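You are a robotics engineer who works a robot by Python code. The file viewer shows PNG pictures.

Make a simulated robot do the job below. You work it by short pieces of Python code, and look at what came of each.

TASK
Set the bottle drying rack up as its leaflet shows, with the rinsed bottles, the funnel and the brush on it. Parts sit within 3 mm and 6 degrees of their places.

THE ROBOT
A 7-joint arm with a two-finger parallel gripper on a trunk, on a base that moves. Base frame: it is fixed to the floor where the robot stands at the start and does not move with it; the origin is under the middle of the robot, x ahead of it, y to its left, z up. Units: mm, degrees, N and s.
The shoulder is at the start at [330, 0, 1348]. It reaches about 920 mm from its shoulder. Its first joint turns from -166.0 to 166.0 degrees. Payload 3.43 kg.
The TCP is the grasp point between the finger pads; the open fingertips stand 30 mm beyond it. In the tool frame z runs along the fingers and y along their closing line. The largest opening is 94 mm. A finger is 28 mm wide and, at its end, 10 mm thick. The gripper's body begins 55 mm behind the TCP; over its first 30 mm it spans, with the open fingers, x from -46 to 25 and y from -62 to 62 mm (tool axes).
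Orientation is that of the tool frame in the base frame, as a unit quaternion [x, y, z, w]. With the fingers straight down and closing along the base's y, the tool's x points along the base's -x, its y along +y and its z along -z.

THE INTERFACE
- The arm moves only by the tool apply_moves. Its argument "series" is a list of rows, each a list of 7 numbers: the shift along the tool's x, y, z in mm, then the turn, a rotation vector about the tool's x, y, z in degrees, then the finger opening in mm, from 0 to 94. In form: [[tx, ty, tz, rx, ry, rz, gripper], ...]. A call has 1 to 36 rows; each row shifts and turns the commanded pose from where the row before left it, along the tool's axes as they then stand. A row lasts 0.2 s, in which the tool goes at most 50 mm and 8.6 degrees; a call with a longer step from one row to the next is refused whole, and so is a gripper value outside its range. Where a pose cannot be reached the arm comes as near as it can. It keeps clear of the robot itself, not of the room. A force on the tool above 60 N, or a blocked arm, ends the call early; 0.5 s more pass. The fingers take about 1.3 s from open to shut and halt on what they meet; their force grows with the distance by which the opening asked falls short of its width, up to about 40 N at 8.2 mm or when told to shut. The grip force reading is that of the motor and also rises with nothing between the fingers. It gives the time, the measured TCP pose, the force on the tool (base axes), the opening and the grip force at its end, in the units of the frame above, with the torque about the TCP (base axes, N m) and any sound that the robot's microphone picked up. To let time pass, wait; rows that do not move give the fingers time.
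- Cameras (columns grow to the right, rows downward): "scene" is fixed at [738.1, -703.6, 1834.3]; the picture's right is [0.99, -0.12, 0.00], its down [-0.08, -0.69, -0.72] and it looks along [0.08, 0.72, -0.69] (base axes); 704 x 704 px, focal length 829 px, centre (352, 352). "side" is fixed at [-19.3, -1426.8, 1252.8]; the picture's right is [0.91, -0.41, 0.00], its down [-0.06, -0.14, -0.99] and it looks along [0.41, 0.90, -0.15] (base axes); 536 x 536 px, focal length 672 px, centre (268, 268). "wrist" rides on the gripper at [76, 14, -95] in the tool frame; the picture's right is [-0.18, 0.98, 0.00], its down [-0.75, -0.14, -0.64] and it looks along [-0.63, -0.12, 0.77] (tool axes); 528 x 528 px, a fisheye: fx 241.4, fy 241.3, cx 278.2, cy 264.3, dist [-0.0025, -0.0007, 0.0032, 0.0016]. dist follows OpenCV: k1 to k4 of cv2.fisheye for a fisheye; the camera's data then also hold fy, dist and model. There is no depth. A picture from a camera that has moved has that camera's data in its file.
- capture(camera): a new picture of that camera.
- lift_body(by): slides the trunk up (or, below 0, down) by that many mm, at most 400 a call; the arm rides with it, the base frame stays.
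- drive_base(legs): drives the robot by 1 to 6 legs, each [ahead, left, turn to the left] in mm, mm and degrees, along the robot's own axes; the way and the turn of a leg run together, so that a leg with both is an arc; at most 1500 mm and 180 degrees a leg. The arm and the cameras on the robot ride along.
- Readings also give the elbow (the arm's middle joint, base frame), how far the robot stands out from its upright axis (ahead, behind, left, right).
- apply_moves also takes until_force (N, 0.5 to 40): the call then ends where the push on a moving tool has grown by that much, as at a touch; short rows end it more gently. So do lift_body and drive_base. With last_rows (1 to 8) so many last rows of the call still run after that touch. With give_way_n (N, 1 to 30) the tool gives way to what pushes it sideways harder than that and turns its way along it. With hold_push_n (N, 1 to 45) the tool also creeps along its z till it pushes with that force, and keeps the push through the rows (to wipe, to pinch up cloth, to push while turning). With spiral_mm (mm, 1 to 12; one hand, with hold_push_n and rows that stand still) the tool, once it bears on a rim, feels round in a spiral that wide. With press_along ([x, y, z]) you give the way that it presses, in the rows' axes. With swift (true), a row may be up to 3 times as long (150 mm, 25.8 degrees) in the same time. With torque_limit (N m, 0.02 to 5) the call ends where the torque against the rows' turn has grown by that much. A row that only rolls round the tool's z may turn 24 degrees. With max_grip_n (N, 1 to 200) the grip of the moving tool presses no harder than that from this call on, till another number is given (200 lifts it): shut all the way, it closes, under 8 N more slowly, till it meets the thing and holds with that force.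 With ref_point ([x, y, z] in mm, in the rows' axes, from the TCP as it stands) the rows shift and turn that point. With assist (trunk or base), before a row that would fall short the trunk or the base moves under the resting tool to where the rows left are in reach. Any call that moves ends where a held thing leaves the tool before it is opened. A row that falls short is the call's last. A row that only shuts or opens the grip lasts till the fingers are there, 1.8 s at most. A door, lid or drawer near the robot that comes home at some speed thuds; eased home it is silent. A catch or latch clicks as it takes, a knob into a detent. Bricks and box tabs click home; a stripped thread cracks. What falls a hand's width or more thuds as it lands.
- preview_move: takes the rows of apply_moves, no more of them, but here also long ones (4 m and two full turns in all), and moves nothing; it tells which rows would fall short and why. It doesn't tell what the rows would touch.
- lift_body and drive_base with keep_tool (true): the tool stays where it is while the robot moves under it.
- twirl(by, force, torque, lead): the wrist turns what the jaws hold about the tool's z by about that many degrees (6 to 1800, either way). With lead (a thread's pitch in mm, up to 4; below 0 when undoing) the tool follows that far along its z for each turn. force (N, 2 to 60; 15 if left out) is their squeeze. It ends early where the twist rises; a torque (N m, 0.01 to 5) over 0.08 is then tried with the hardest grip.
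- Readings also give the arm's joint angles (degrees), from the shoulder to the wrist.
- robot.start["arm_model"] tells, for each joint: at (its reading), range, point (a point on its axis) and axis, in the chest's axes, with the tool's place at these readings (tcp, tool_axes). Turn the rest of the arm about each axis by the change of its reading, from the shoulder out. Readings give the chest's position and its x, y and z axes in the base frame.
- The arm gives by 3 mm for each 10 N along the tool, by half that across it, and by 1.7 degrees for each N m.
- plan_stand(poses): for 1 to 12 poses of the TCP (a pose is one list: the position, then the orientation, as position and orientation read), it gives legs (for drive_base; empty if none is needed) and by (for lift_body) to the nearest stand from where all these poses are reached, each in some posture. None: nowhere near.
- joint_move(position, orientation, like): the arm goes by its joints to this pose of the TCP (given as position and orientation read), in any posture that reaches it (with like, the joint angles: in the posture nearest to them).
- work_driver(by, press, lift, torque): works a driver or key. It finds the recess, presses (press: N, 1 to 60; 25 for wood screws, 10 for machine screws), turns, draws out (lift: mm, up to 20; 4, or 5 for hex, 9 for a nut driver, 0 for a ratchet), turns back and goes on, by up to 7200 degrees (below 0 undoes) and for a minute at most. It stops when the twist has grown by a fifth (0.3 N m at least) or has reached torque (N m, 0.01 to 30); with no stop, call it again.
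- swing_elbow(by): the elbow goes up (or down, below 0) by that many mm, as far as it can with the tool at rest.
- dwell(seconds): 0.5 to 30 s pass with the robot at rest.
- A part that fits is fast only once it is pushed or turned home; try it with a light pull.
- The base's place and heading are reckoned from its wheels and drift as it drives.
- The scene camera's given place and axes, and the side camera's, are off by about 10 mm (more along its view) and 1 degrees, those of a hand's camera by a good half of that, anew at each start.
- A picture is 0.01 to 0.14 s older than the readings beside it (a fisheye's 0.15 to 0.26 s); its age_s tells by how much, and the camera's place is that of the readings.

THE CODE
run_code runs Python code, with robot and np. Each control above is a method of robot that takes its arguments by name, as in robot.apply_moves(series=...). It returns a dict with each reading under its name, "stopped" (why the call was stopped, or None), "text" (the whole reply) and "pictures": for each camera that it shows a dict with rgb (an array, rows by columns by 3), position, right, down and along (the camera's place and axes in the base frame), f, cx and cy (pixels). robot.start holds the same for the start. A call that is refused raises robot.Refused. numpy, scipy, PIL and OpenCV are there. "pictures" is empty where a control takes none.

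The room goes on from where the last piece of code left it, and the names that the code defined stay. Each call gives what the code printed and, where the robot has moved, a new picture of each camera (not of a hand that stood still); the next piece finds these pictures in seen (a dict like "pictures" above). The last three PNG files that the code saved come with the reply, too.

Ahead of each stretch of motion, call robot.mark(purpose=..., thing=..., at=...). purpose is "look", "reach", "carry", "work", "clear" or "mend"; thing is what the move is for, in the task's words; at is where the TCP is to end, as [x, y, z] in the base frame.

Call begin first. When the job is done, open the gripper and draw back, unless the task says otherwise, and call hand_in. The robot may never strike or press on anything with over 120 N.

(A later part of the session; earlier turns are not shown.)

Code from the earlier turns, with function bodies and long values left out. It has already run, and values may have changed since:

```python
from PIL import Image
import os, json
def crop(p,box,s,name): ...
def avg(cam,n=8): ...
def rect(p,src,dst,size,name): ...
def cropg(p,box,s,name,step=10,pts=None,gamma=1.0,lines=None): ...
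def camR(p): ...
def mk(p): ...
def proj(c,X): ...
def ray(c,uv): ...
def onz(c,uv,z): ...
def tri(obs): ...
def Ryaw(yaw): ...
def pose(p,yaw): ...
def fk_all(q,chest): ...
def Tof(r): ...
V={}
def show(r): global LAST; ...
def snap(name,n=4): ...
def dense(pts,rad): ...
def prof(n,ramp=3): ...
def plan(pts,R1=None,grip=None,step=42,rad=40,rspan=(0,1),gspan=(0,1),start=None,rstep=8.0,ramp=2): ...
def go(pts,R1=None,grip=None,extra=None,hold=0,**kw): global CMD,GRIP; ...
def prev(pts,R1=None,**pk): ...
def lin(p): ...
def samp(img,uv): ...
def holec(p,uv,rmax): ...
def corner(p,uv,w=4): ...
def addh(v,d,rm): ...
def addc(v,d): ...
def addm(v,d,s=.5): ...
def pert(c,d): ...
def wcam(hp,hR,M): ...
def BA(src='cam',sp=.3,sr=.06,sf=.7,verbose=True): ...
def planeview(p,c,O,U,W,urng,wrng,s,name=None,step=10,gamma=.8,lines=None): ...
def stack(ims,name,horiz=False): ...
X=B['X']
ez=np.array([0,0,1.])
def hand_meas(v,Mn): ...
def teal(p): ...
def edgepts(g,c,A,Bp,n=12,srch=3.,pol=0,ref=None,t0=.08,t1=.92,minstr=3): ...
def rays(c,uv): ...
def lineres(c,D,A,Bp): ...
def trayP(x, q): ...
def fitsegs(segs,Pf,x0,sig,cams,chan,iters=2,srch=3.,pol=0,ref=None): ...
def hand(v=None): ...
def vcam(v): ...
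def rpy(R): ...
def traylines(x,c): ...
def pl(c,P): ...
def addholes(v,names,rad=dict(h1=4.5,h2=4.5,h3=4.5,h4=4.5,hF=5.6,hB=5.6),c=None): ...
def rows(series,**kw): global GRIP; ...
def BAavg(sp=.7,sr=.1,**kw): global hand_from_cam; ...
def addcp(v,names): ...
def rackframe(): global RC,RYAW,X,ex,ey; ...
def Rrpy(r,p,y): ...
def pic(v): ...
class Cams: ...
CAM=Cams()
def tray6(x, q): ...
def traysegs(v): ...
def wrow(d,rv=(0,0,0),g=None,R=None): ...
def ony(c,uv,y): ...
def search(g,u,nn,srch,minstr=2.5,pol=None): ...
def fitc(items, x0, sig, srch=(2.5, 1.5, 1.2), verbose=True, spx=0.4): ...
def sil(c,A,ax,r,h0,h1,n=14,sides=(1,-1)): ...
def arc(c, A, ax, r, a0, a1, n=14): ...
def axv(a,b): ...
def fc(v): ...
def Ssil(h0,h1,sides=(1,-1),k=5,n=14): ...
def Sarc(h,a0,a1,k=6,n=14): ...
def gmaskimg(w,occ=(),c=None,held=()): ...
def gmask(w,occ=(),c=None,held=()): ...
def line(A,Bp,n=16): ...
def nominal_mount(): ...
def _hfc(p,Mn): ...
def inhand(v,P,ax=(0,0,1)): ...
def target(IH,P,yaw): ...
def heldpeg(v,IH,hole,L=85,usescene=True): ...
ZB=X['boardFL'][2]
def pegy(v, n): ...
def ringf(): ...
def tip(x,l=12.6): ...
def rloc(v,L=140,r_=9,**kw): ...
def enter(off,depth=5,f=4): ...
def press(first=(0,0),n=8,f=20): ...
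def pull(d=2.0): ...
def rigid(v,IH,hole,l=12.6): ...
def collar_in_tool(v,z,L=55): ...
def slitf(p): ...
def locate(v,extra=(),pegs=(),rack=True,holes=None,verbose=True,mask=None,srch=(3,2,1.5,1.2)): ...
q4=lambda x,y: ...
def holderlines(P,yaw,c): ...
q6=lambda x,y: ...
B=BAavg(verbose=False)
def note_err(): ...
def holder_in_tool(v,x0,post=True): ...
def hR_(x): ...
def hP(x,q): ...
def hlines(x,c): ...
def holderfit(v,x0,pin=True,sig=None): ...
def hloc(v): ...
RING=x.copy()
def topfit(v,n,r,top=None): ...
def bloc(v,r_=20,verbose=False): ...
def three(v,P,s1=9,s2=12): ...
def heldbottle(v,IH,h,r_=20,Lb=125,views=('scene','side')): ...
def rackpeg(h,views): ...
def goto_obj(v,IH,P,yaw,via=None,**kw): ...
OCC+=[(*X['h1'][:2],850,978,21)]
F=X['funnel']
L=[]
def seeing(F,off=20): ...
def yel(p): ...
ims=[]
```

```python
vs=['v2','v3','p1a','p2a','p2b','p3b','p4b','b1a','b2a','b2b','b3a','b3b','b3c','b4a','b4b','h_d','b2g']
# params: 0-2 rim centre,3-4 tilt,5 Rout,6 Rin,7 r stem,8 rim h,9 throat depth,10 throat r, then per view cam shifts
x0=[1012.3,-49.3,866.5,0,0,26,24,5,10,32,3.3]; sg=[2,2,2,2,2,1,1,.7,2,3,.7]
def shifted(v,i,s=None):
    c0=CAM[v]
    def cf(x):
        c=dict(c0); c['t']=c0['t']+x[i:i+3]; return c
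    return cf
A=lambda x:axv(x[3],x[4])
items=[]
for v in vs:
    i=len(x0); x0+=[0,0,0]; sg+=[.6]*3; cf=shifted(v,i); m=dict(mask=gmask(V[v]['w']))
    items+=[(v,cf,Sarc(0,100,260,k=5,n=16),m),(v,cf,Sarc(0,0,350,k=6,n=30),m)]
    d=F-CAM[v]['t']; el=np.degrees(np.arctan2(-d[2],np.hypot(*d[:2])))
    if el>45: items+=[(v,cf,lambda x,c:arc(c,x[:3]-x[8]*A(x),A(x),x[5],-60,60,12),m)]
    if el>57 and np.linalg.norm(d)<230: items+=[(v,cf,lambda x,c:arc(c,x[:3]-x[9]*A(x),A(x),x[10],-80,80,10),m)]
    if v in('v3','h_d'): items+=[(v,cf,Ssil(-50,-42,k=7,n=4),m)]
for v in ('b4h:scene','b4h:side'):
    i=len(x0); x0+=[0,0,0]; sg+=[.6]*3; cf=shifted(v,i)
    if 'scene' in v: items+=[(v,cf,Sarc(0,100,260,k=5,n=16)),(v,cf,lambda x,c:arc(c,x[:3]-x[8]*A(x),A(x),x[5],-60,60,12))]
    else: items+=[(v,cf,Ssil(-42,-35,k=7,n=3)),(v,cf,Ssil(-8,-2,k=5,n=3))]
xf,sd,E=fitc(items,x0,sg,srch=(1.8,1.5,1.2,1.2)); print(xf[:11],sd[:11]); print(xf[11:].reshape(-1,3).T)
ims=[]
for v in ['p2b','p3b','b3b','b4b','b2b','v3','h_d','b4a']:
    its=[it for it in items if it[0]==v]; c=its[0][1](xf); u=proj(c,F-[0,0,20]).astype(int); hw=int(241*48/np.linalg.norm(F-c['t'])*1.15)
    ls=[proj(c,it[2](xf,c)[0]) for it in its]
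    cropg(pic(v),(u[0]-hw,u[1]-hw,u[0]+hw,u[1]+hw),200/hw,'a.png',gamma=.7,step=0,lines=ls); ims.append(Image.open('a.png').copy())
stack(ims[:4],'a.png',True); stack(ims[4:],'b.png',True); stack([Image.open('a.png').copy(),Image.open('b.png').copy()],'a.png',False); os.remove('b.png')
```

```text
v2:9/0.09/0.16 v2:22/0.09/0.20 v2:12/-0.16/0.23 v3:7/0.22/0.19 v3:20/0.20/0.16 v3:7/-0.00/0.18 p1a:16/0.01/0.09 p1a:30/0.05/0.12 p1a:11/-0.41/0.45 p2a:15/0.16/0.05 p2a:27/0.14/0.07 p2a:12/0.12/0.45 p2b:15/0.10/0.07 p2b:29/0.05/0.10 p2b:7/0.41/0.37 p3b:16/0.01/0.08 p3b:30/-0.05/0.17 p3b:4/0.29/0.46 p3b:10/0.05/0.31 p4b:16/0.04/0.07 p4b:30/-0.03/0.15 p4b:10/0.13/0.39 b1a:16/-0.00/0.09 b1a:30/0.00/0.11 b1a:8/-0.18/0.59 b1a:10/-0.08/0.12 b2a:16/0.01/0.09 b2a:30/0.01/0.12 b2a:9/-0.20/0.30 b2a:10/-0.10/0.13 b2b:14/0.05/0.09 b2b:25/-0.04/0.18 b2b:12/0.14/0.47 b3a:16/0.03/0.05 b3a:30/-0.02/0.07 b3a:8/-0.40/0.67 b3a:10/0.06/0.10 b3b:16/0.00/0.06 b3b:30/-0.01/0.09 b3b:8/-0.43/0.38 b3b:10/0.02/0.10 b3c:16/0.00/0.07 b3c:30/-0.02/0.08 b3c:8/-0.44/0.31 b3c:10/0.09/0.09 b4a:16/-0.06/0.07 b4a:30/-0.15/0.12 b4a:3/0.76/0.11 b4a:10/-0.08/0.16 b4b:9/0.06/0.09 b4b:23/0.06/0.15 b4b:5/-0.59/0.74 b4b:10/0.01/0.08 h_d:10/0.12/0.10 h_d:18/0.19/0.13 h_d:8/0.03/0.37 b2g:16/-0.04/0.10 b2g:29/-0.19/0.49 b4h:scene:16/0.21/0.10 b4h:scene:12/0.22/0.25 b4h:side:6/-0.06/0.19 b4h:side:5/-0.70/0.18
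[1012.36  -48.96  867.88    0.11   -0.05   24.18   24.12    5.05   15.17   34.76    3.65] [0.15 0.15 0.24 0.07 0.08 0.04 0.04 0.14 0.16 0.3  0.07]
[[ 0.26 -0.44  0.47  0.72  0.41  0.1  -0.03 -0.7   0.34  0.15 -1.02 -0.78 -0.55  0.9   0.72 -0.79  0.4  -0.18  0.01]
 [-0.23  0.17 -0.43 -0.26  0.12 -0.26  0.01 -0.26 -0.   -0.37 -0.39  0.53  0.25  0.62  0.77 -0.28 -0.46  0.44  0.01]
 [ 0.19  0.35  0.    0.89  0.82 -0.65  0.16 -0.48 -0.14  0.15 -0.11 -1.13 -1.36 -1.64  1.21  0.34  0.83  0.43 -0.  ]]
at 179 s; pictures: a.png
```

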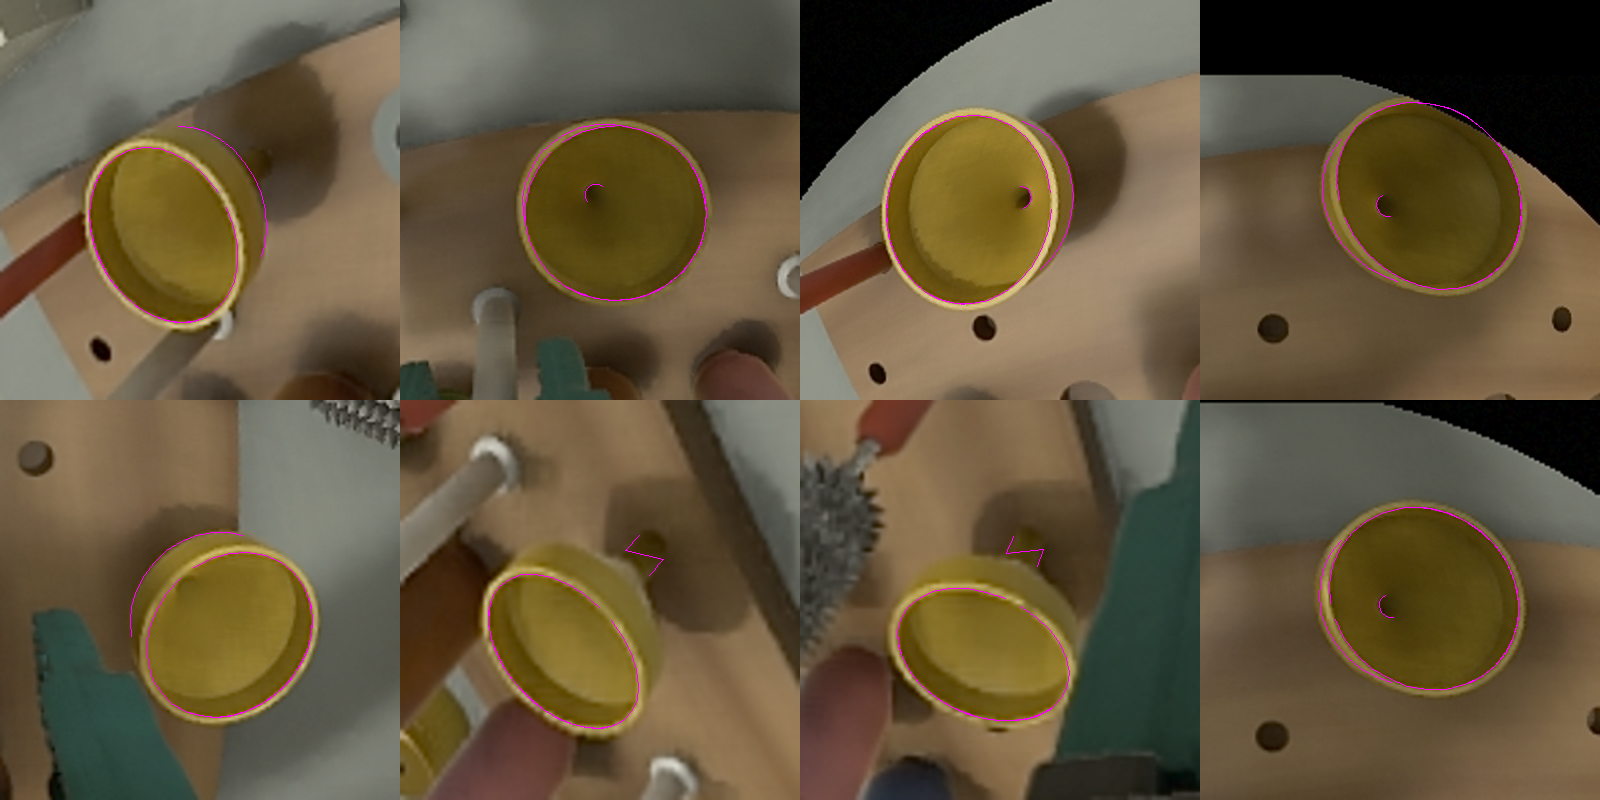

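```python
x0=[1012.36,-49.0,867.3,0,0,26,24,5,10,34,3.6]; sg=[2,2,2,2,2,1,1,.7,2,3,.7]
items=[]
for v in vs:
    i=len(x0); x0+=[0,0,0]; sg+=[.6]*3; cf=shifted(v,i); m=dict(mask=gmask(V[v]['w']))
    items+=[(v,cf,Sarc(0,0,350,k=5,n=30),dict(m,pol=-1)),(v,cf,Sarc(0,0,350,k=6,n=30),dict(m,pol=1))]
    d=F-CAM[v]['t']; el=np.degrees(np.arctan2(-d[2],np.hypot(*d[:2])))
    if 45<el<66: items+=[(v,cf,lambda x,c:arc(c,x[:3]-x[8]*A(x),A(x),x[5],-60,60,12),m)]
    if el>57 and np.linalg.norm(d)<230: items+=[(v,cf,lambda x,c:arc(c,x[:3]-x[9]*A(x),A(x),x[10],-80,80,10),dict(m,pol=1))]
    if v in('v3','h_d'): items+=[(v,cf,Ssil(-50,-42,k=7,n=4),m)]
for v in ('b4h:scene','b4h:side'):
    i=len(x0); x0+=[0,0,0]; sg+=[.6]*3; cf=shifted(v,i)
    if 'scene' in v: items+=[(v,cf,Sarc(0,0,350,k=5,n=30),dict(pol=-1)),(v,cf,Sarc(0,0,350,k=6,n=30),dict(pol=1)),(v,cf,lambda x,c:arc(c,x[:3]-x[8]*A(x),A(x),x[5],-60,60,12))]
    else: items+=[(v,cf,Ssil(-48,-38,k=7,n=3)),(v,cf,Ssil(-8,-2,k=5,n=3))]
xf,sd,E=fitc(items,x0,sg,srch=(2.5,1.5,1.2,1.2),verbose=False); print(xf[:11],sd[:11]); print(xf[11:].reshape(-1,3).T)
v='b4h:side'; c=CAM[v]; u=proj(c,F-[0,0,20]).astype(int)
m_=np.cross(ez,c['t']-F); m_/=np.linalg.norm(m_)
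prof_=[(26,0),(26,-10),(5,-35),(5,-66.5)]
ls=[proj(c,np.array([xf[:3]+s*r_*m_+[0,0,h] for r_,h in prof_])) for s in (1,-1)]
cropg(pic(v),(u[0]-20,u[1]-20,u[0]+20,u[1]+25),18,'a.png',gamma=.7,lines=ls)
# brush views
Bq=X['brush']; ims=[]
for v in ['p4b','b3a','h_g','b2b','b2g','p2a']:
    c=CAM[v]; u=proj(c,Bq-[0,0,60]).astype(int); hw=int(241*75/np.linalg.norm(Bq-[0,0,50]-c['t']))
    cropg(pic(v),(u[0]-hw,u[1]-hw,u[0]+hw,u[1]+hw),250/hw,'b.png',gamma=.7,step=0,pts=[proj(c,np.r_[Bq[:2],z]) for z in (815.3,850,880,900,951)]); ims.append(Image.open('b.png').copy())
stack(ims[:3],'b.png',True); stack(ims[3:],'c.png',True); stack([Image.open('b.png').copy(),Image.open('c.png').copy()],'b.png',False); os.remove('c.png')
```

```text
[1012.34  -48.95  867.51    0.07   -0.06   26.05   24.26    4.98   10.81   35.21    3.67] [0.15 0.15 0.23 0.07 0.07 0.04 0.03 0.14 0.11 0.3  0.07]
[[ 0.12 -0.33  0.15  0.45  0.23 -0.02  0.34 -0.52  0.14 -0.11 -0.53 -0.12  0.13  0.63  0.08 -0.62  0.11 -0.15  0.02]
 [-0.08  0.06 -0.21 -0.27  0.11 -0.02  0.12 -0.69 -0.09 -0.42 -0.51  0.36  0.07  0.59  0.71 -0.19  0.07  0.41 -0.02]
 [-0.22 -0.27  0.13  0.05  0.18 -0.08  0.26  0.16 -0.38  0.03  0.56 -0.47 -0.64 -1.04  2.04 -0.33 -0.12  0.13 -0.  ]]
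at 179 s; pictures: a.png, b.png
```

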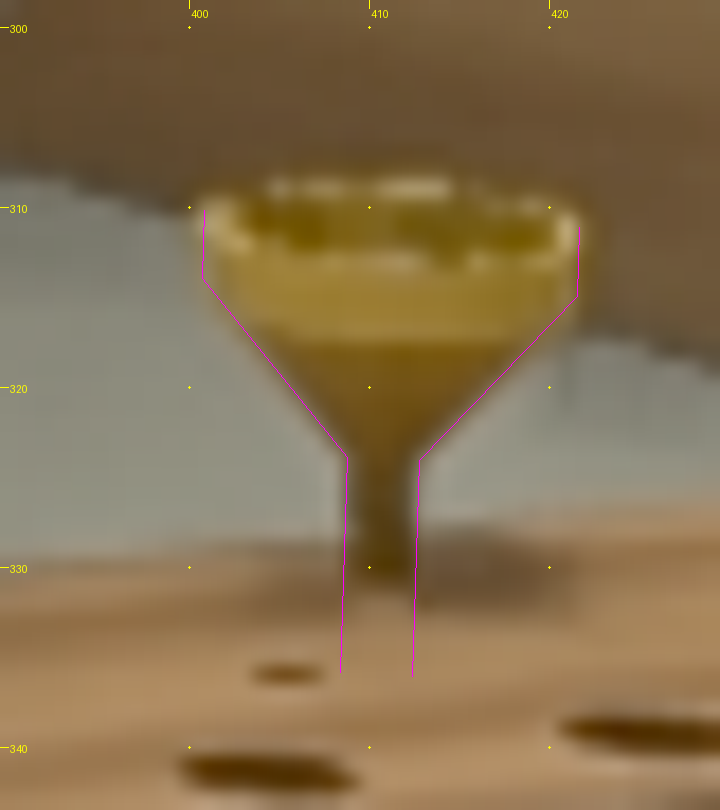

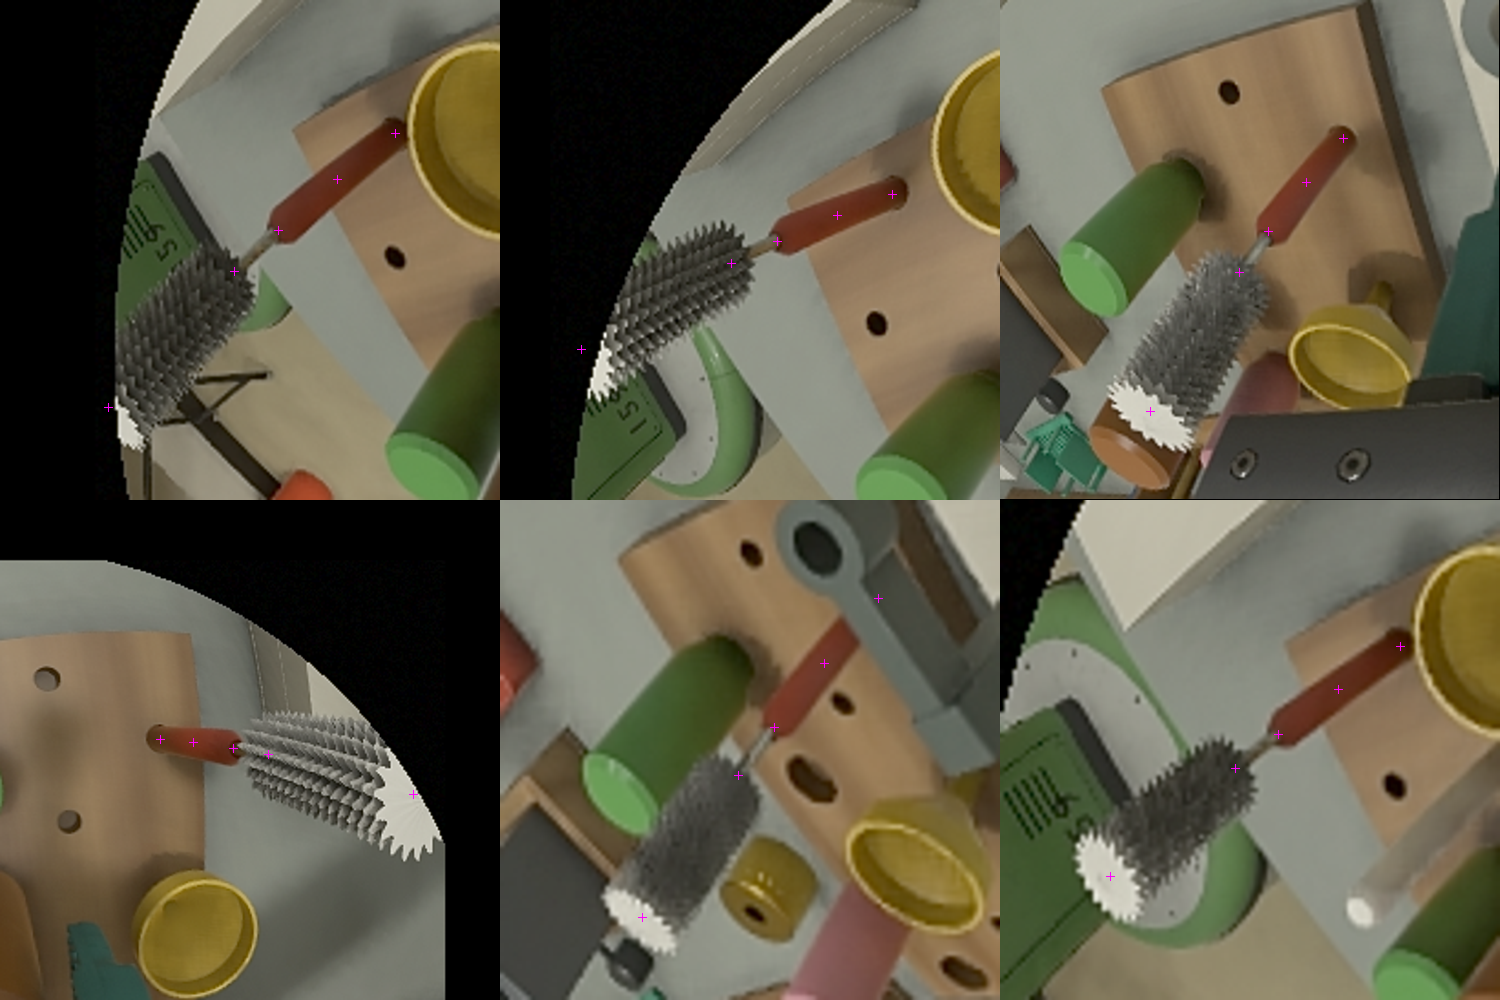

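```python
X['funnel']=xf[:3].copy(); F=X['funnel']; YF=-35.
hp,hR=hand('b4h'); tp=F+[0,0,50]
robot.mark(purpose='reach',thing='funnel',at=[float(F[0]),float(F[1]),float(F[2]+4)])
pts=[np.r_[hp[:2],1022],np.r_[F[:2],1012],tp]
kw=dict(start=(hp,hR),grip=68,rad=[(38,50),(50,55)],rspan=(0.18,0.85),gspan=(.2,.7))
rw,tg=plan(pts,Ryaw(YF),**kw)
print(len(rw)); print(robot.preview_move(series=rw)['text'][:400])
def funfit(v,F0=None,srch=(6,3,1.5,1.2),tilt=(0,0),st=.05):
    F0=F if F0 is None else F0; m=dict(mask=gmask(V[v]['w']))
    it=[(v,fc(v),lambda x,c:arc(c,x[:3],A(x),26.05,0,354,60),dict(m,pol=-1)),(v,fc(v),lambda x,c:arc(c,x[:3],A(x),24.26,0,354,60),dict(m,pol=1))]
    x,sd,E=fitc(it,[*F0,*tilt],[3,3,2,st,st],srch=srch); print('funnel seen',x,'shift',x[:3]-F0,'sd',sd); return x
r=go(pts,Ryaw(YF),**kw)
snap('f_a'); locate('f_a',mask=gmask(V['f_a']['w'],OCC+[(938.2,-38.1,815,951,16)],vcam('f_a')))
x1=funfit('f_a')
```

```text
14
every row is in reach
t 182.5 p [1015.9  -51.2  919.4] rpy [ -0.25   0.04 -34.8 ] F [0.9, 0.1, -0.2] T [0.01, 0.03, 0.01] w 67.8 gf 0.1 stop None
   q [-53.5, 56.8, 96.7, 101.9, -56.4, -90.9, -15.3] elbow [832.3, 224.6, 1135.7] chest [617.2, -0.0, 1345.3]
    {"joints allow a turn about the tool's z of": [200.0, -180.0]}
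   rows 14 miss [ 3.56 -2.25  1.89] [-0.18  0.18  0.2 ]
f_a cam in tool [ 77.96  15.47 -93.41]
   f_a:14/-0.01/0.04 f_a:6/-0.02/0.03
f_a hand [1014.9   -50.34  919.01] [ -0.26  -0.04 -34.84] corr [-0.67  0.74  0.08  0.02  0.02  0.01] sd [0.24 0.23 0.79]
   f_a:30/0.05/0.20 f_a:56/-0.06/0.23
funnel seen [1011.91  -48.94  867.91    0.01    0.01] shift [-0.44  0.01  0.4 ] sd [0.08 0.07 0.22 0.05 0.05]
at 182 s; pictures: scene, wrist, side
```

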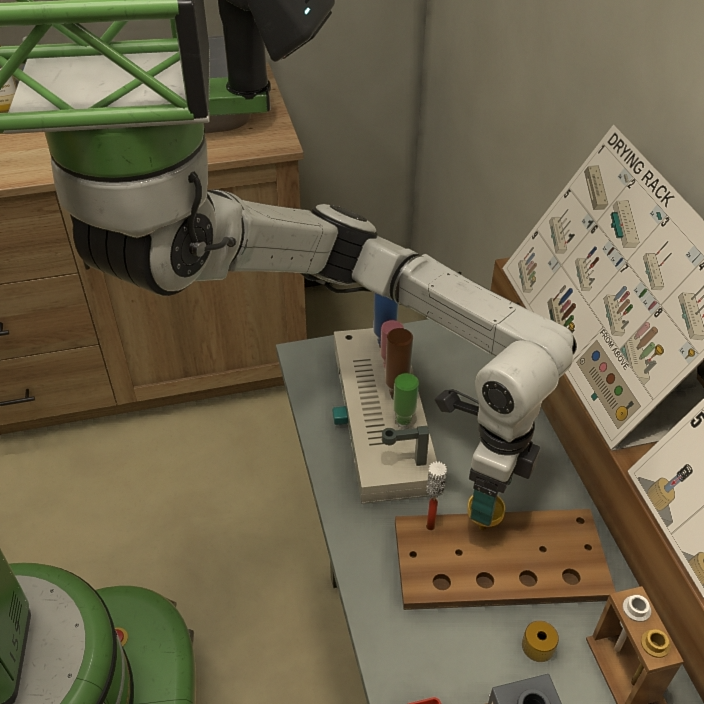

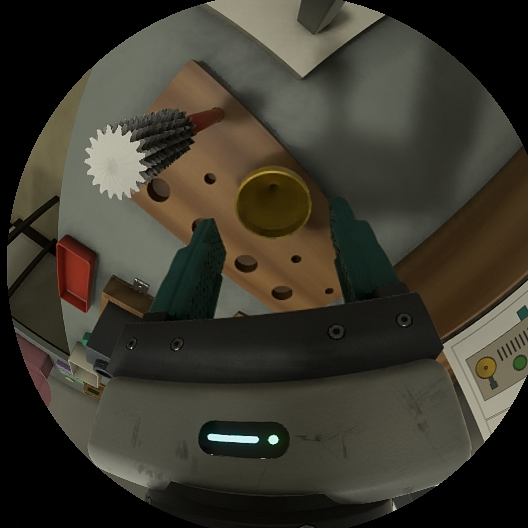

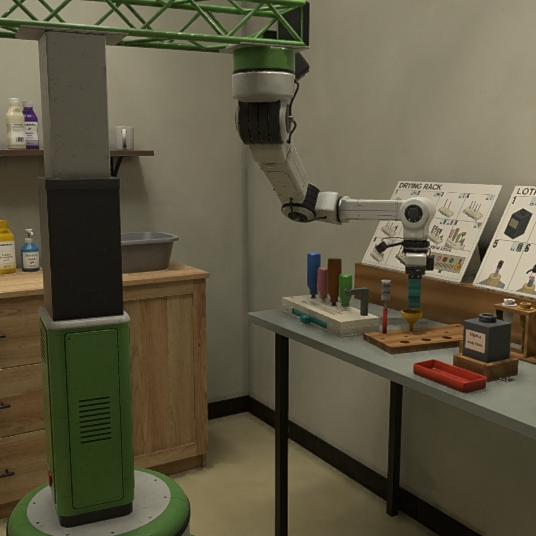

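```python
r=go([x1[:3]+[0,0,2]],Ryaw(YF),start=hand('f_a'),step=20,ramp=1)
snap('f_b'); locate('f_b',mask=gmask(V['f_b']['w'],OCC+[(938.2,-38.1,815,951,16)],vcam('f_b')))
x2=funfit('f_b')
hp,hR=hand('f_b'); o=hR.inv().apply(x2[:3]-[0,0,5]-hp); print('offset in tool',o)
```

```text
t 183.7 p [1009.3  -46.2  870.5] rpy [ -0.25   0.04 -34.8 ] F [0.2, 0.3, 0.7] T [-0.03, 0.01, 0.0] w 67.8 gf 0.1 stop None
   q [-55.2, 53.4, 100.6, 98.1, -52.5, -86.4, -12.8] elbow [814.7, 219.5, 1117.0] chest [617.2, -0.0, 1345.3]
    {"joints allow a turn about the tool's z of": [200.0, -200.0]}
   rows 4 miss [-2.61  2.74  0.59] [-0.18  0.18  0.2 ]
f_b cam in tool [ 77.3   13.97 -96.31]
   f_b:11/0.01/0.03 f_b:4/-0.00/0.06
f_b hand [1008.62  -47.42  871.26] [ -0.29   0.03 -34.85] corr [-0.05 -0.62 -0.09 -0.01 -0.    0.01] sd [0.19 0.18 0.79]
   f_b:21/0.20/0.39 f_b:44/-0.07/0.29
funnel seen [1012.03  -48.9   867.61   -0.01    0.  ] shift [-0.32  0.05  0.1 ] sd [0.1  0.08 0.18 0.05 0.05]
offset in tool [-3.65  0.78  8.65]
at 184 s; pictures: scene, wrist, side
```

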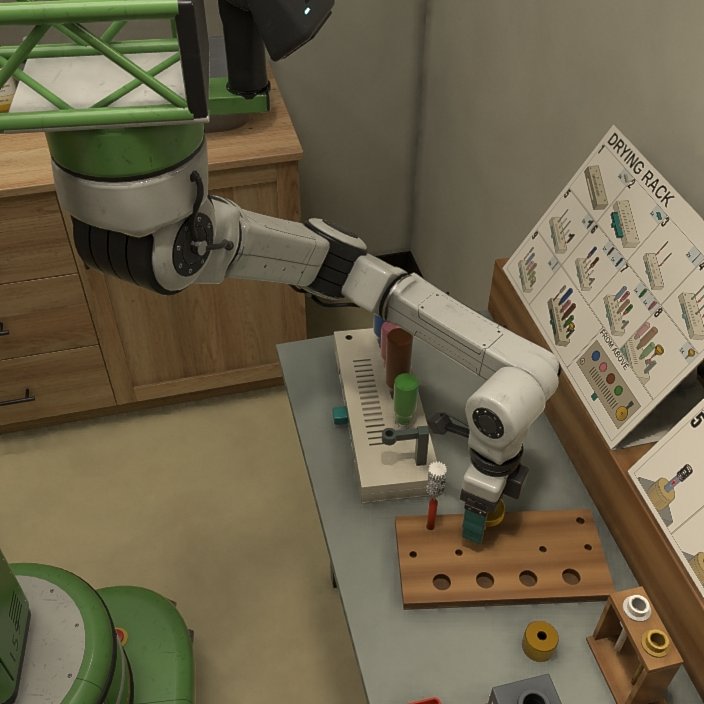

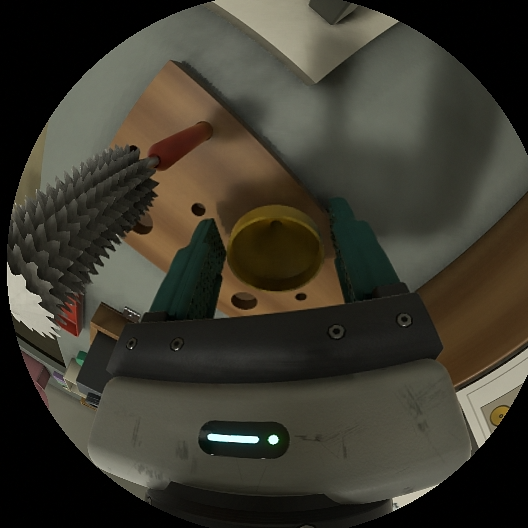

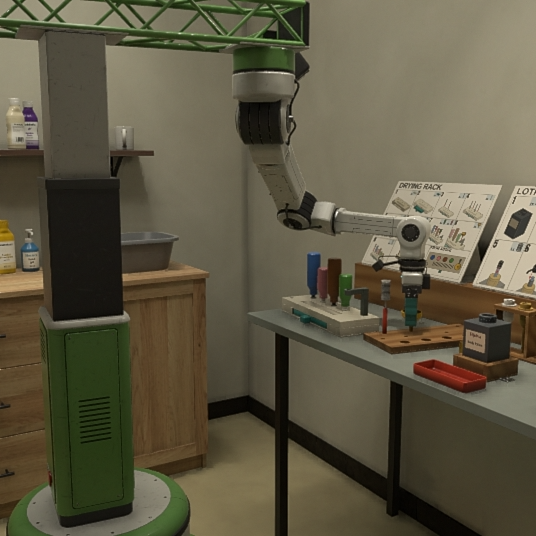

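```python
r=rows([[o[0]*.7,o[1]*.9,1,0,0,0,60],[0,0,0,0,0,0,0]],max_grip_n=18)
snap('f_c'); locate('f_c',mask=gmask(V['f_c']['w'],OCC+[(938.2,-38.1,815,951,16)],vcam('f_c')))
x2=funfit('f_c'); x2t=funfit('f_c',st=2)
hp,hR=hand('f_c'); o=hR.inv().apply(x2[:3]-[0,0,5]-hp); print('offset in tool',o)
cropg(pic('f_c'),(200,170,350,320),6,'a.png',gamma=.55)
```

```text
t 185.1 p [1011.3  -47.8  871. ] rpy [ -0.11  -0.03 -34.91] F [0.5, -0.8, 1.1] T [-0.03, -0.02, 0.0] w 51.6 gf 15.0 stop None
   q [-54.4, 53.9, 100.7, 97.4, -52.9, -85.8, -13.1] elbow [819.1, 218.9, 1122.4] chest [617.1, -0.0, 1345.3]
    {"joints allow a turn about the tool's z of": [200.0, -200.0]}
f_c cam in tool [ 76.31  16.64 -94.28]
   f_c:10/0.01/0.09 f_c:4/-0.02/0.05
f_c hand [1011.19  -48.24  870.57] [ -0.08   0.04 -34.91] corr [-0.6  -0.81 -0.14 -0.01 -0.    0.06] sd [0.19 0.19 0.79]
   f_c:15/0.28/0.19 f_c:29/-0.16/0.23
funnel seen [1011.64  -48.48  868.9     0.      0.01] shift [-0.7   0.47  1.39] sd [0.11 0.11 0.22 0.05 0.05]
   f_c:14/0.30/0.16 f_c:29/-0.15/0.29
funnel seen [1011.6   -47.94  869.96   -1.68   -0.8 ] shift [-0.74  1.    2.45] sd [0.31 0.28 0.59 0.63 0.42]
offset in tool [-0.51  0.08  6.67]
at 185 s; pictures: scene, wrist, side, a.png
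```

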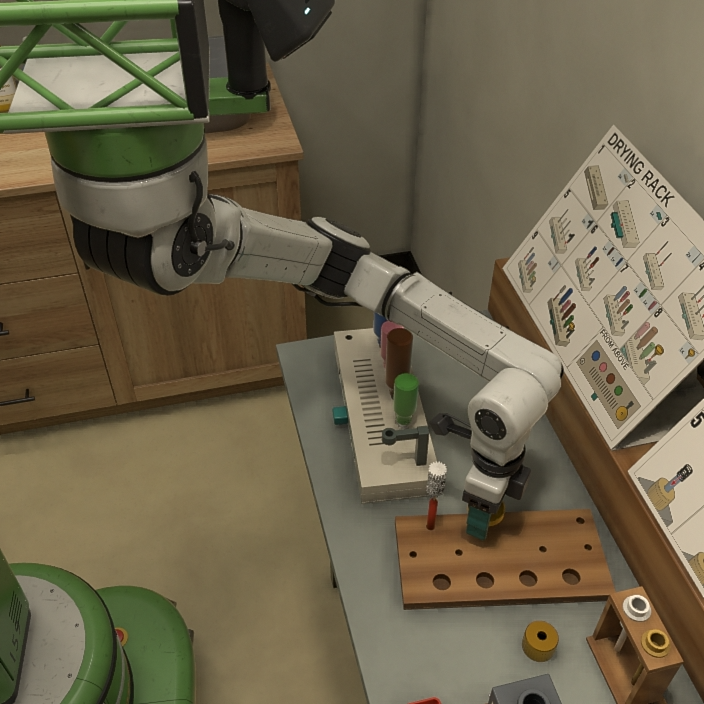

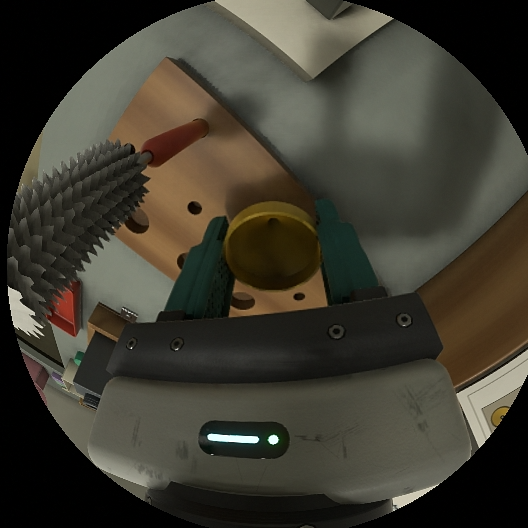

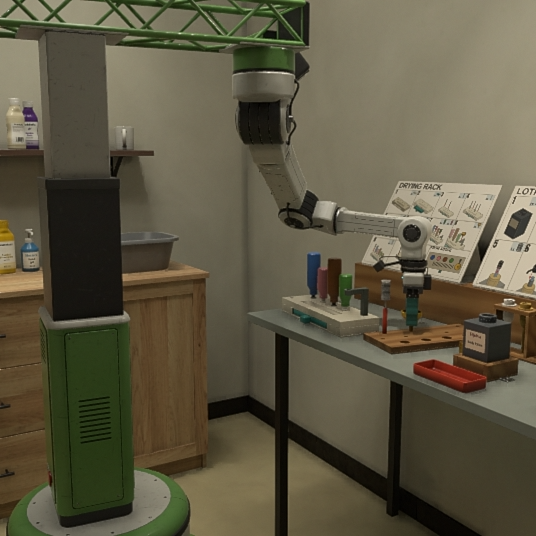

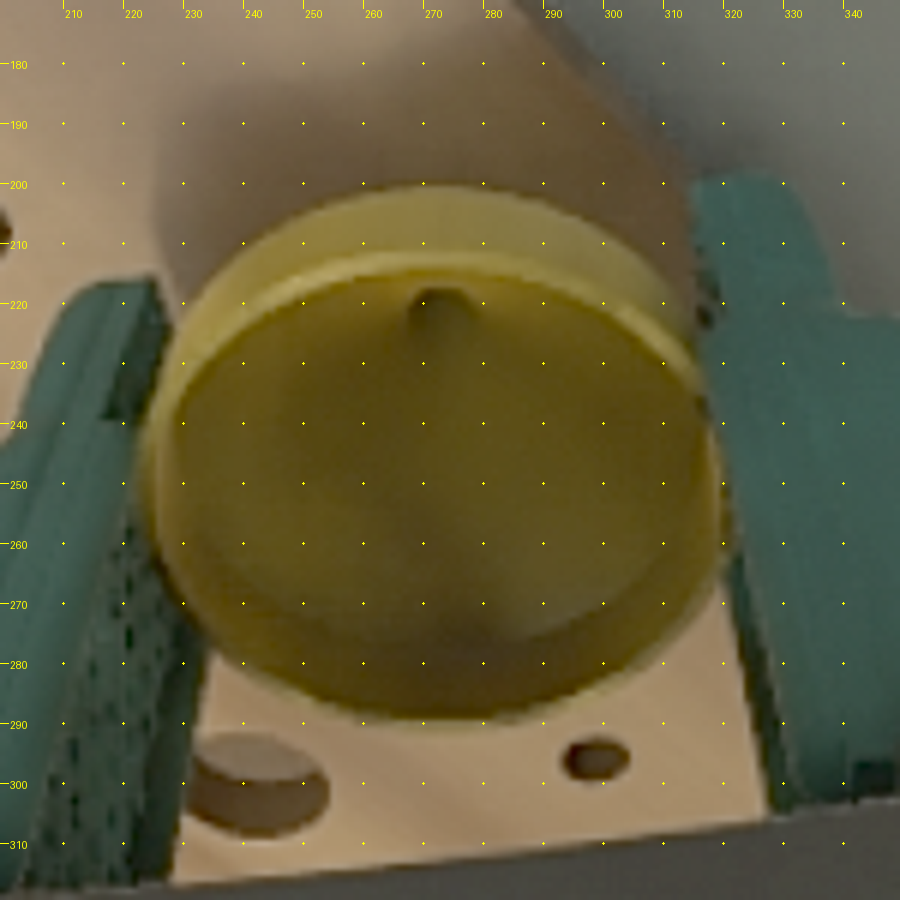

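```python
def funitems(v,cf=None):
    m=dict(mask=gmask(V[v]['w'])); cf=cf or fc(v)
    return [(v,cf,lambda x,c:arc(c,x[:3],A(x),26.05,130,230,16),dict(m,pol=None)),(v,cf,lambda x,c:arc(c,x[:3],A(x),26.05,-50,50,16),dict(m,pol=-1)),
        (v,cf,lambda x,c:arc(c,x[:3],A(x),24.26,-80,80,26),dict(m,pol=1)),
        (v,cf,lambda x,c:arc(c,x[:3]-x[5]*A(x),A(x),26.05,-55,55,16),m),
        (v,cf,lambda x,c:arc(c,x[:3]-x[6]*A(x),A(x),3.67,-80,80,10),dict(m,pol=1))]
snap('f_c',n=10)
for v in ('f_b','f_c'):
    for st in (.05,1.5):
        x,sd,E=fitc(funitems(v),[*x2[:3],0,0,10.5,35.2],[3,3,2,st,st,.5,.5],srch=(3,1.5,1.2)); print(v,x,sd)
x,sd,E=fitc(funitems('f_c'),[*x2[:3],0,0,10.5,35.2],[3,3,2,.2,.2,.5,.5],srch=(3,1.5,1.2))
IH=inhand('f_c',x[:3]-67*A(x),A(x)); print(IH)
```

```text
f_c cam in tool [ 76.31  16.64 -94.28]
   f_b:6/0.09/0.12 f_b:12/0.29/0.14 f_b:22/-0.11/0.27 f_b:16/-0.04/0.14 f_b:10/-0.08/0.23
f_b [1012.41  -49.28  866.45    0.01   -0.     10.91   35.05] [0.11 0.11 0.25 0.05 0.05 0.18 0.23]
   f_b:8/0.21/0.45 f_b:12/0.27/0.11 f_b:22/-0.12/0.28 f_b:16/-0.03/0.12 f_b:10/-0.02/0.23
f_b [1012.35  -49.2   866.55    0.34   -0.21   10.8    34.66] [0.13 0.14 0.3  0.24 0.25 0.2  0.36]
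   f_c:11/-0.01/0.51 f_c:13/0.33/0.21 f_c:17/-0.21/0.20 f_c:15/-0.06/0.13 f_c:10/0.00/0.27
f_c [1012.59  -49.63  865.81    0.02    0.01   11.04   34.6 ] [0.11 0.12 0.26 0.05 0.05 0.19 0.25]
   f_c:11/0.01/0.35 f_c:13/0.30/0.19 f_c:17/-0.20/0.17 f_c:15/-0.04/0.12 f_c:10/0.05/0.24
f_c [1012.55  -49.52  865.95    0.5     0.13   10.96   34.35] [0.16 0.17 0.35 0.24 0.26 0.23 0.38]
   f_c:11/-0.01/0.46 f_c:13/0.32/0.20 f_c:17/-0.21/0.19 f_c:15/-0.05/0.12 f_c:10/0.02/0.23
(array([-1.83, -0.44, 71.72]), array([-0.,  0., -1.]))
at 185 s; pictures: none, as the robot has not moved
```

```python
its=funitems('f_c')[1:]
x,sd,E=fitc(its,[1012.1,-49,867.5,0,0,10.8,35.2],[3,3,.05,.15,.15,.5,.5],srch=(3,1.5,1.2)); print(x)
IH=inhand('f_c',x[:3]-67*A(x),A(x)); print(IH); XFH=x.copy()
hp,hR=hand('f_c')
tp,tR=target(IH,RING+[0,0,11],YF)
robot.mark(purpose='carry',thing='funnel',at=[float(tp[0]),float(tp[1]),float(tp[2]-44)])
pts=[np.r_[hp[:2],1026],np.r_[tp[:2],1026],tp]
kw=dict(start=(hp,hR),rad=[(55,45),(40,22)],rspan=(0.2,0.8),step=36)
rw,tg=plan(pts,tR,**kw); print(len(rw)); print(robot.preview_move(series=rw)['text'][:400]); print(np.round(rw[:3],1))
P_,s_=dense([hp]+pts,kw['rad'])
d_=np.linalg.norm(P_[:,:2]-X['brush'][:2],axis=1); print('min fingertip z near brush',P_[d_<65,2].min()-30)
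r=go(pts,tR,**kw)
snap('f_d',n=10)
FH=[(0,0,0,14,28),(0,0,14,75,8)]
locate('f_d',mask=gmask(V['f_d']['w'],OCC,vcam('f_d'),held=FH)); rigid('f_d',IH,RING,l=0)
three('f_d',RING+[0,0,10])
```

```text
f_c:13/0.31/0.20 f_c:16/-0.23/0.10 f_c:15/-0.00/0.11 f_c:10/-0.02/0.23
[1012.07  -49.02  867.5     0.05    0.09   10.92   34.79]
(array([-1.23, -0.16, 70.07]), array([ 0.,  0., -1.]))
11
every row is in reach
[[  0.   -0.  -11.8   0.    0.    0.    0. ]
 [  0.   -0.  -23.7   0.    0.    0.    0. ]
 [  0.   -0.  -35.5  -0.    0.    0.    0. ]]
min fingertip z near brush 982.25
t 187.7 p [892.7  62.1 994.3] rpy [ -0.14   0.07 -34.91] F [0.4, 0.1, 0.2] T [0.01, 0.01, 0.0] w 51.6 gf 15.7 stop None
   q [-82.3, 67.2, 104.2, 129.1, -63.7, -93.9, -13.9] elbow [696.6, 329.5, 1194.1] chest [617.1, -0.0, 1345.6]
    {"joints allow a turn about the tool's z of": [90.0, -170.0]}
   rows 11 miss [ 4.24  1.31 -1.98] [-0.12  0.12  0.09]
f_d cam in tool [ 76.94  14.07 -95.04]
   f_d:8/0.46/0.05 f_d:3/-0.00/0.06 f_d:20/-0.01/0.04 f_d:88/-0.00/0.10
f_d hand [892.91  61.56 997.24] [ -0.1    0.04 -34.94] corr [ 0.53 -0.04  2.75 -0.05 -0.    0.01] sd [0.28 0.23 0.26]
  rigid tip-hole [ 4.37  0.63 11.96] tilt [0.06 0.11]
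at 188 s; pictures: scene, wrist, side, b.png
```

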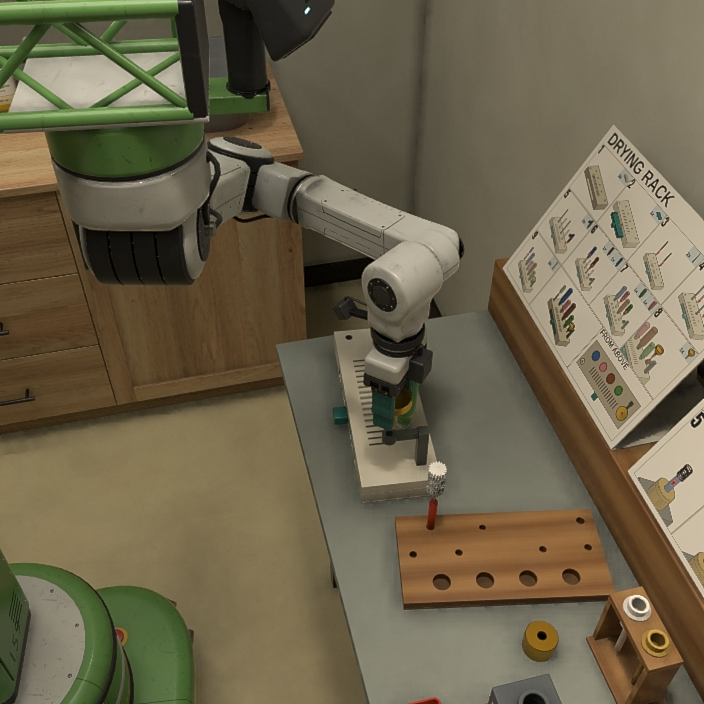

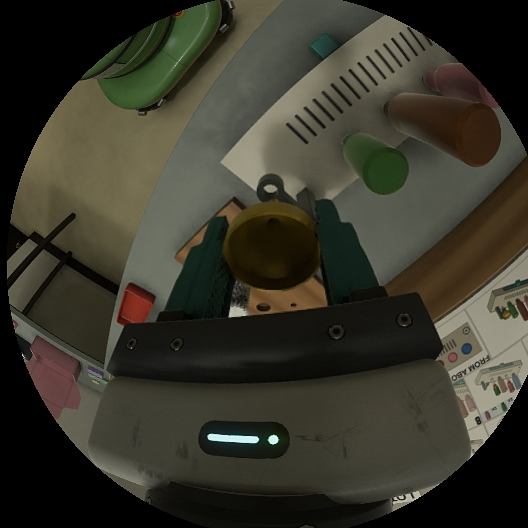

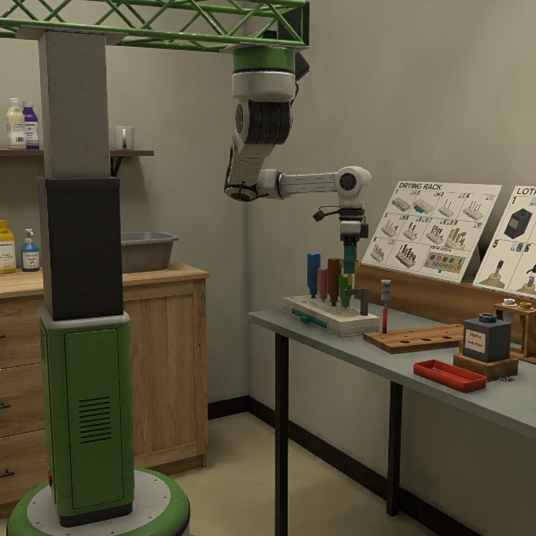

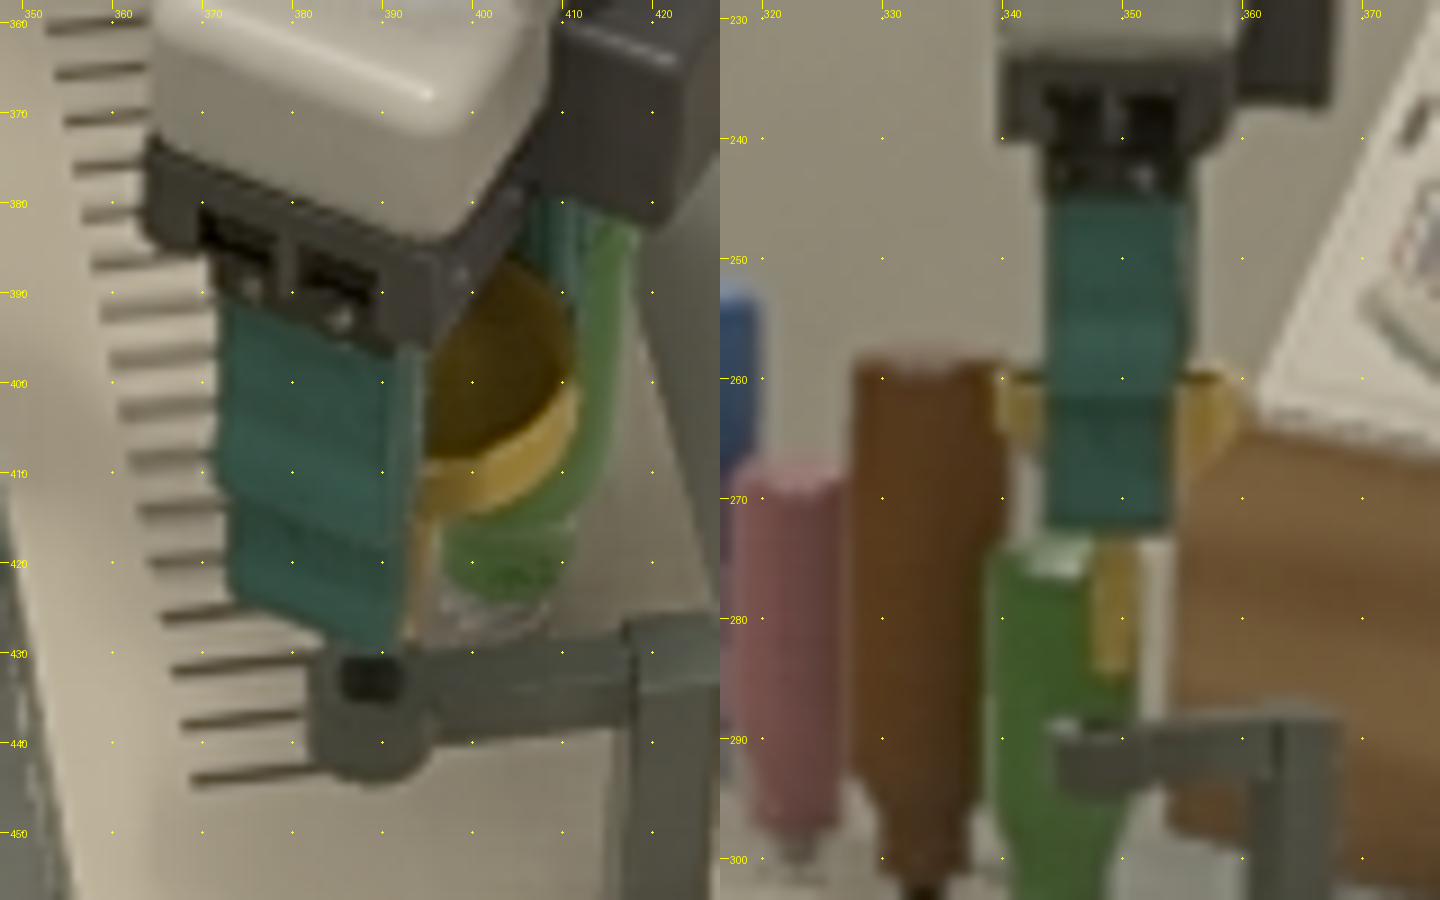

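```python
def ringfit(v,arcs=(-150,150)):
    m=dict(mask=gmask(V[v]['w']))
    it=[(v,fc(v),lambda x,c:arc(c,np.r_[x[:2],RING[2]],ez,x[2],*arcs,24),dict(m,pol=1))]
    x,sd,E=fitc(it,[*RING[:2],6],[2,2,.3],srch=(3,1.5,1.2)); print('ring shift',x[:2]-RING[:2],'r',x[2]); return np.r_[x[:2],RING[2]],E[v]
def showtip(v,C,rh,rt,box=(235,160,310,220),s=14,gamma=.55):
    hp,hR=hand(v); c=CAM[v]; P=hp+hR.apply(IH[0]); a=hR.apply(IH[1])
    cropg(pic(v),box,s/1.5,'a.png',gamma=gamma,step=0); i1=Image.open('a.png').copy()
    cropg(pic(v),box,s/1.5,'a.png',gamma=gamma,lines=[proj(c,arc(c,C,ez,rh,0,360,40)[0]),proj(c,arc(c,P,a,rt,-90,90,20)[0])])
    stack([i1,Image.open('a.png').copy()],'a.png',True)
C,E=ringfit('f_d'); showtip('f_d',RING,6,5)
hp,hR=hand('f_d'); P=hp+hR.apply(IH[0]); a=hR.apply(IH[1])
x,sd,E=fitc(funitems('f_d')[1:],[*(P+67*a),*np.degrees(a[:2]),*XFH[5:]],[3,3,.05,1.5,1.5,.01,.01],srch=(3,1.5,1.2)); print(x[:3]-(P+67*a),x[3:5],np.degrees(a[:2]),'tip diff',x[:3]-67*A(x)-P)
v='f_d:side'; c=CAM[v]; u=proj(c,RING).astype(int)
S=sil(c,P,a,5,0,30,2)[0]
cropg(pic(v),(u[0]-15,u[1]-20,u[0]+15,u[1]+10),24,'b.png',gamma=.7,lines=[proj(c,S[:2]),proj(c,S[2:]),proj(c,arc(c,P,a,5,-90,90,20)[0]),proj(c,arc(c,RING,ez,11,0,360,30)[0])])
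```

```text
f_d:15/0.15/0.46
ring shift [ 0.67 -0.78] r 5.104526174258899
   f_d:6/0.39/0.24 f_d:16/-0.17/0.10 f_d:13/0.11/0.12 f_d:10/-0.14/0.23
[ 0.  0. -0.] [0.06 0.19] [0.06 0.11] tip diff [ 0.01 -0.09 -0.  ]
at 188 s; pictures: a.png, b.png
```

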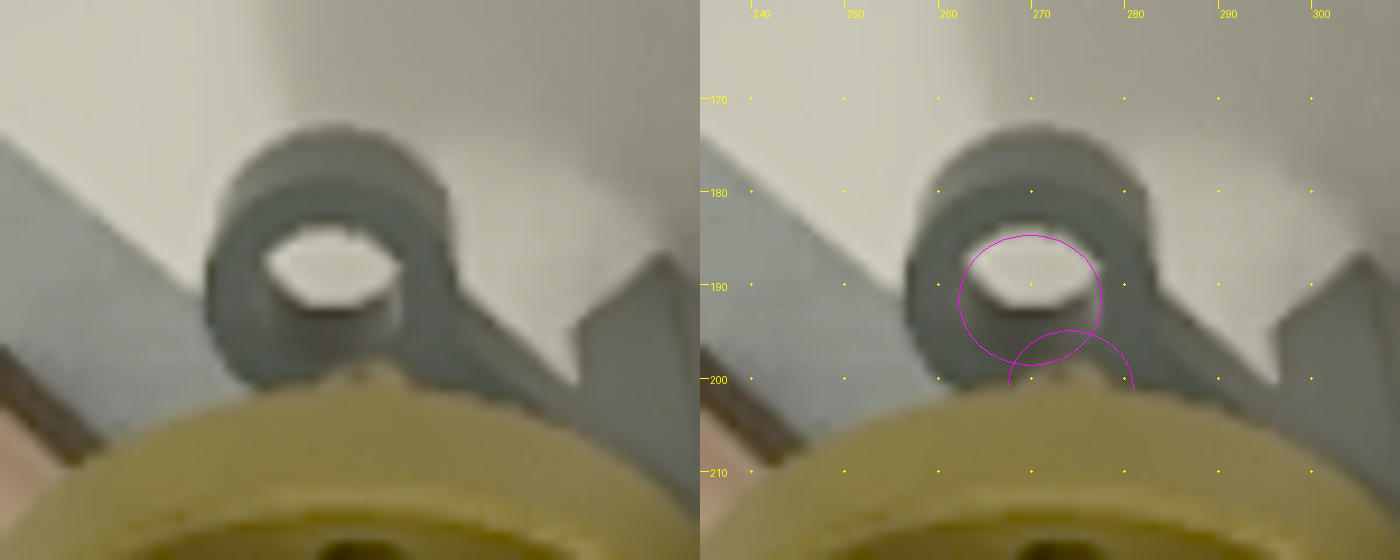

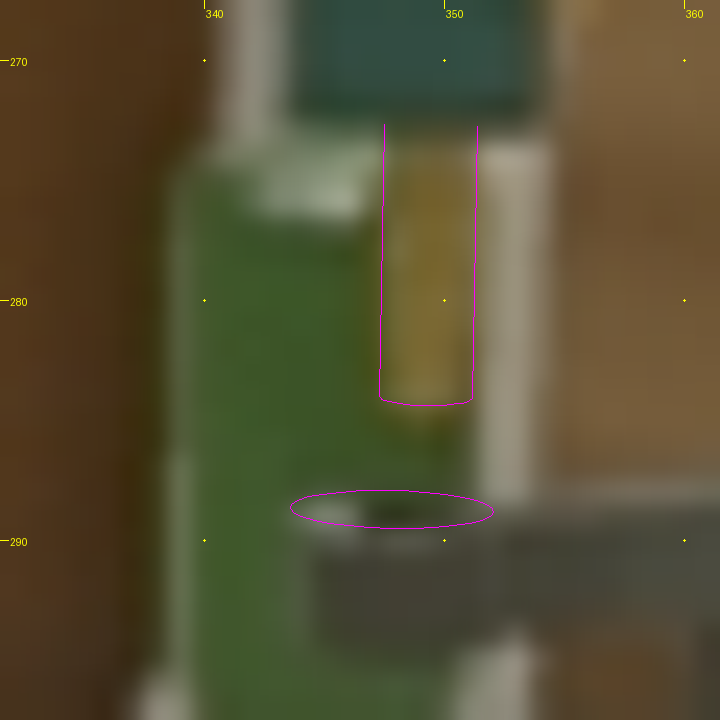

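```python
def ringfit(v,free=True,parts=(0,1,2,3,4),x0=None):
    m=dict(mask=gmask(V[v]['w']))
    T=lambda x:np.r_[x[:2],RING[2]]
    it=[(v,fc(v),lambda x,c:arc(c,T(x),ez,x[2],-55,55,10),dict(m,pol=-1)),
        (v,fc(v),lambda x,c:arc(c,T(x)-x[4]*ez,ez,x[2],125,235,10),dict(m,pol=-1)),
        (v,fc(v),lambda x,c:arc(c,T(x)-x[4]*ez,ez,x[3],-80,80,16),dict(m,pol=1)),
        (v,fc(v),lambda x,c:arc(c,T(x),ez,x[3],-60,60,14),dict(m,pol=1)),
        (v,fc(v),lambda x,c:arc(c,T(x),ez,x[3],90,130,6),dict(m,pol=1))]
    it=[it[k] for k in parts]; s=1 if free else .001
    x,sd,E=fitc(it,[*RING[:2],*(x0 if x0 is not None else (6.5,10.8,13))],[2,2,.5*s,.5*s,3*s],srch=(2.5,1.5,1.2)); print('ring shift',x[:2]-RING[:2],'dims',x[2:],sd)
    return x,[proj(CAM[v],i[2](x,CAM[v])[0]) for i in it]
xr,ls=ringfit('f_d')
arr=pic('f_d'); arr=arr['rgb'] if isinstance(arr,dict) else arr
a_=arr.astype(float); en=np.clip((a_-25)*3.5,0,255).astype(np.uint8)
cropg(en,(250,168,295,210),16,'a.png',lines=ls); i1=Image.open('a.png').copy()
yy=np.clip((a_[...,0]-a_[...,2]+10)*6,0,255).astype(np.uint8); cropg(np.dstack([yy]*3),(250,168,295,210),16,'a.png'); stack([i1,Image.open('a.png').copy()],'a.png',True)
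```

```text
f_d:10/0.04/0.09 f_d:10/-0.03/0.11 f_d:16/0.04/0.17 f_d:12/-0.12/0.24 f_d:6/0.07/0.16
ring shift [-0.16  0.16] dims [ 6.2  10.92 13.44] [0.11 0.09 0.11 0.08 0.48]
at 188 s; pictures: a.png
```

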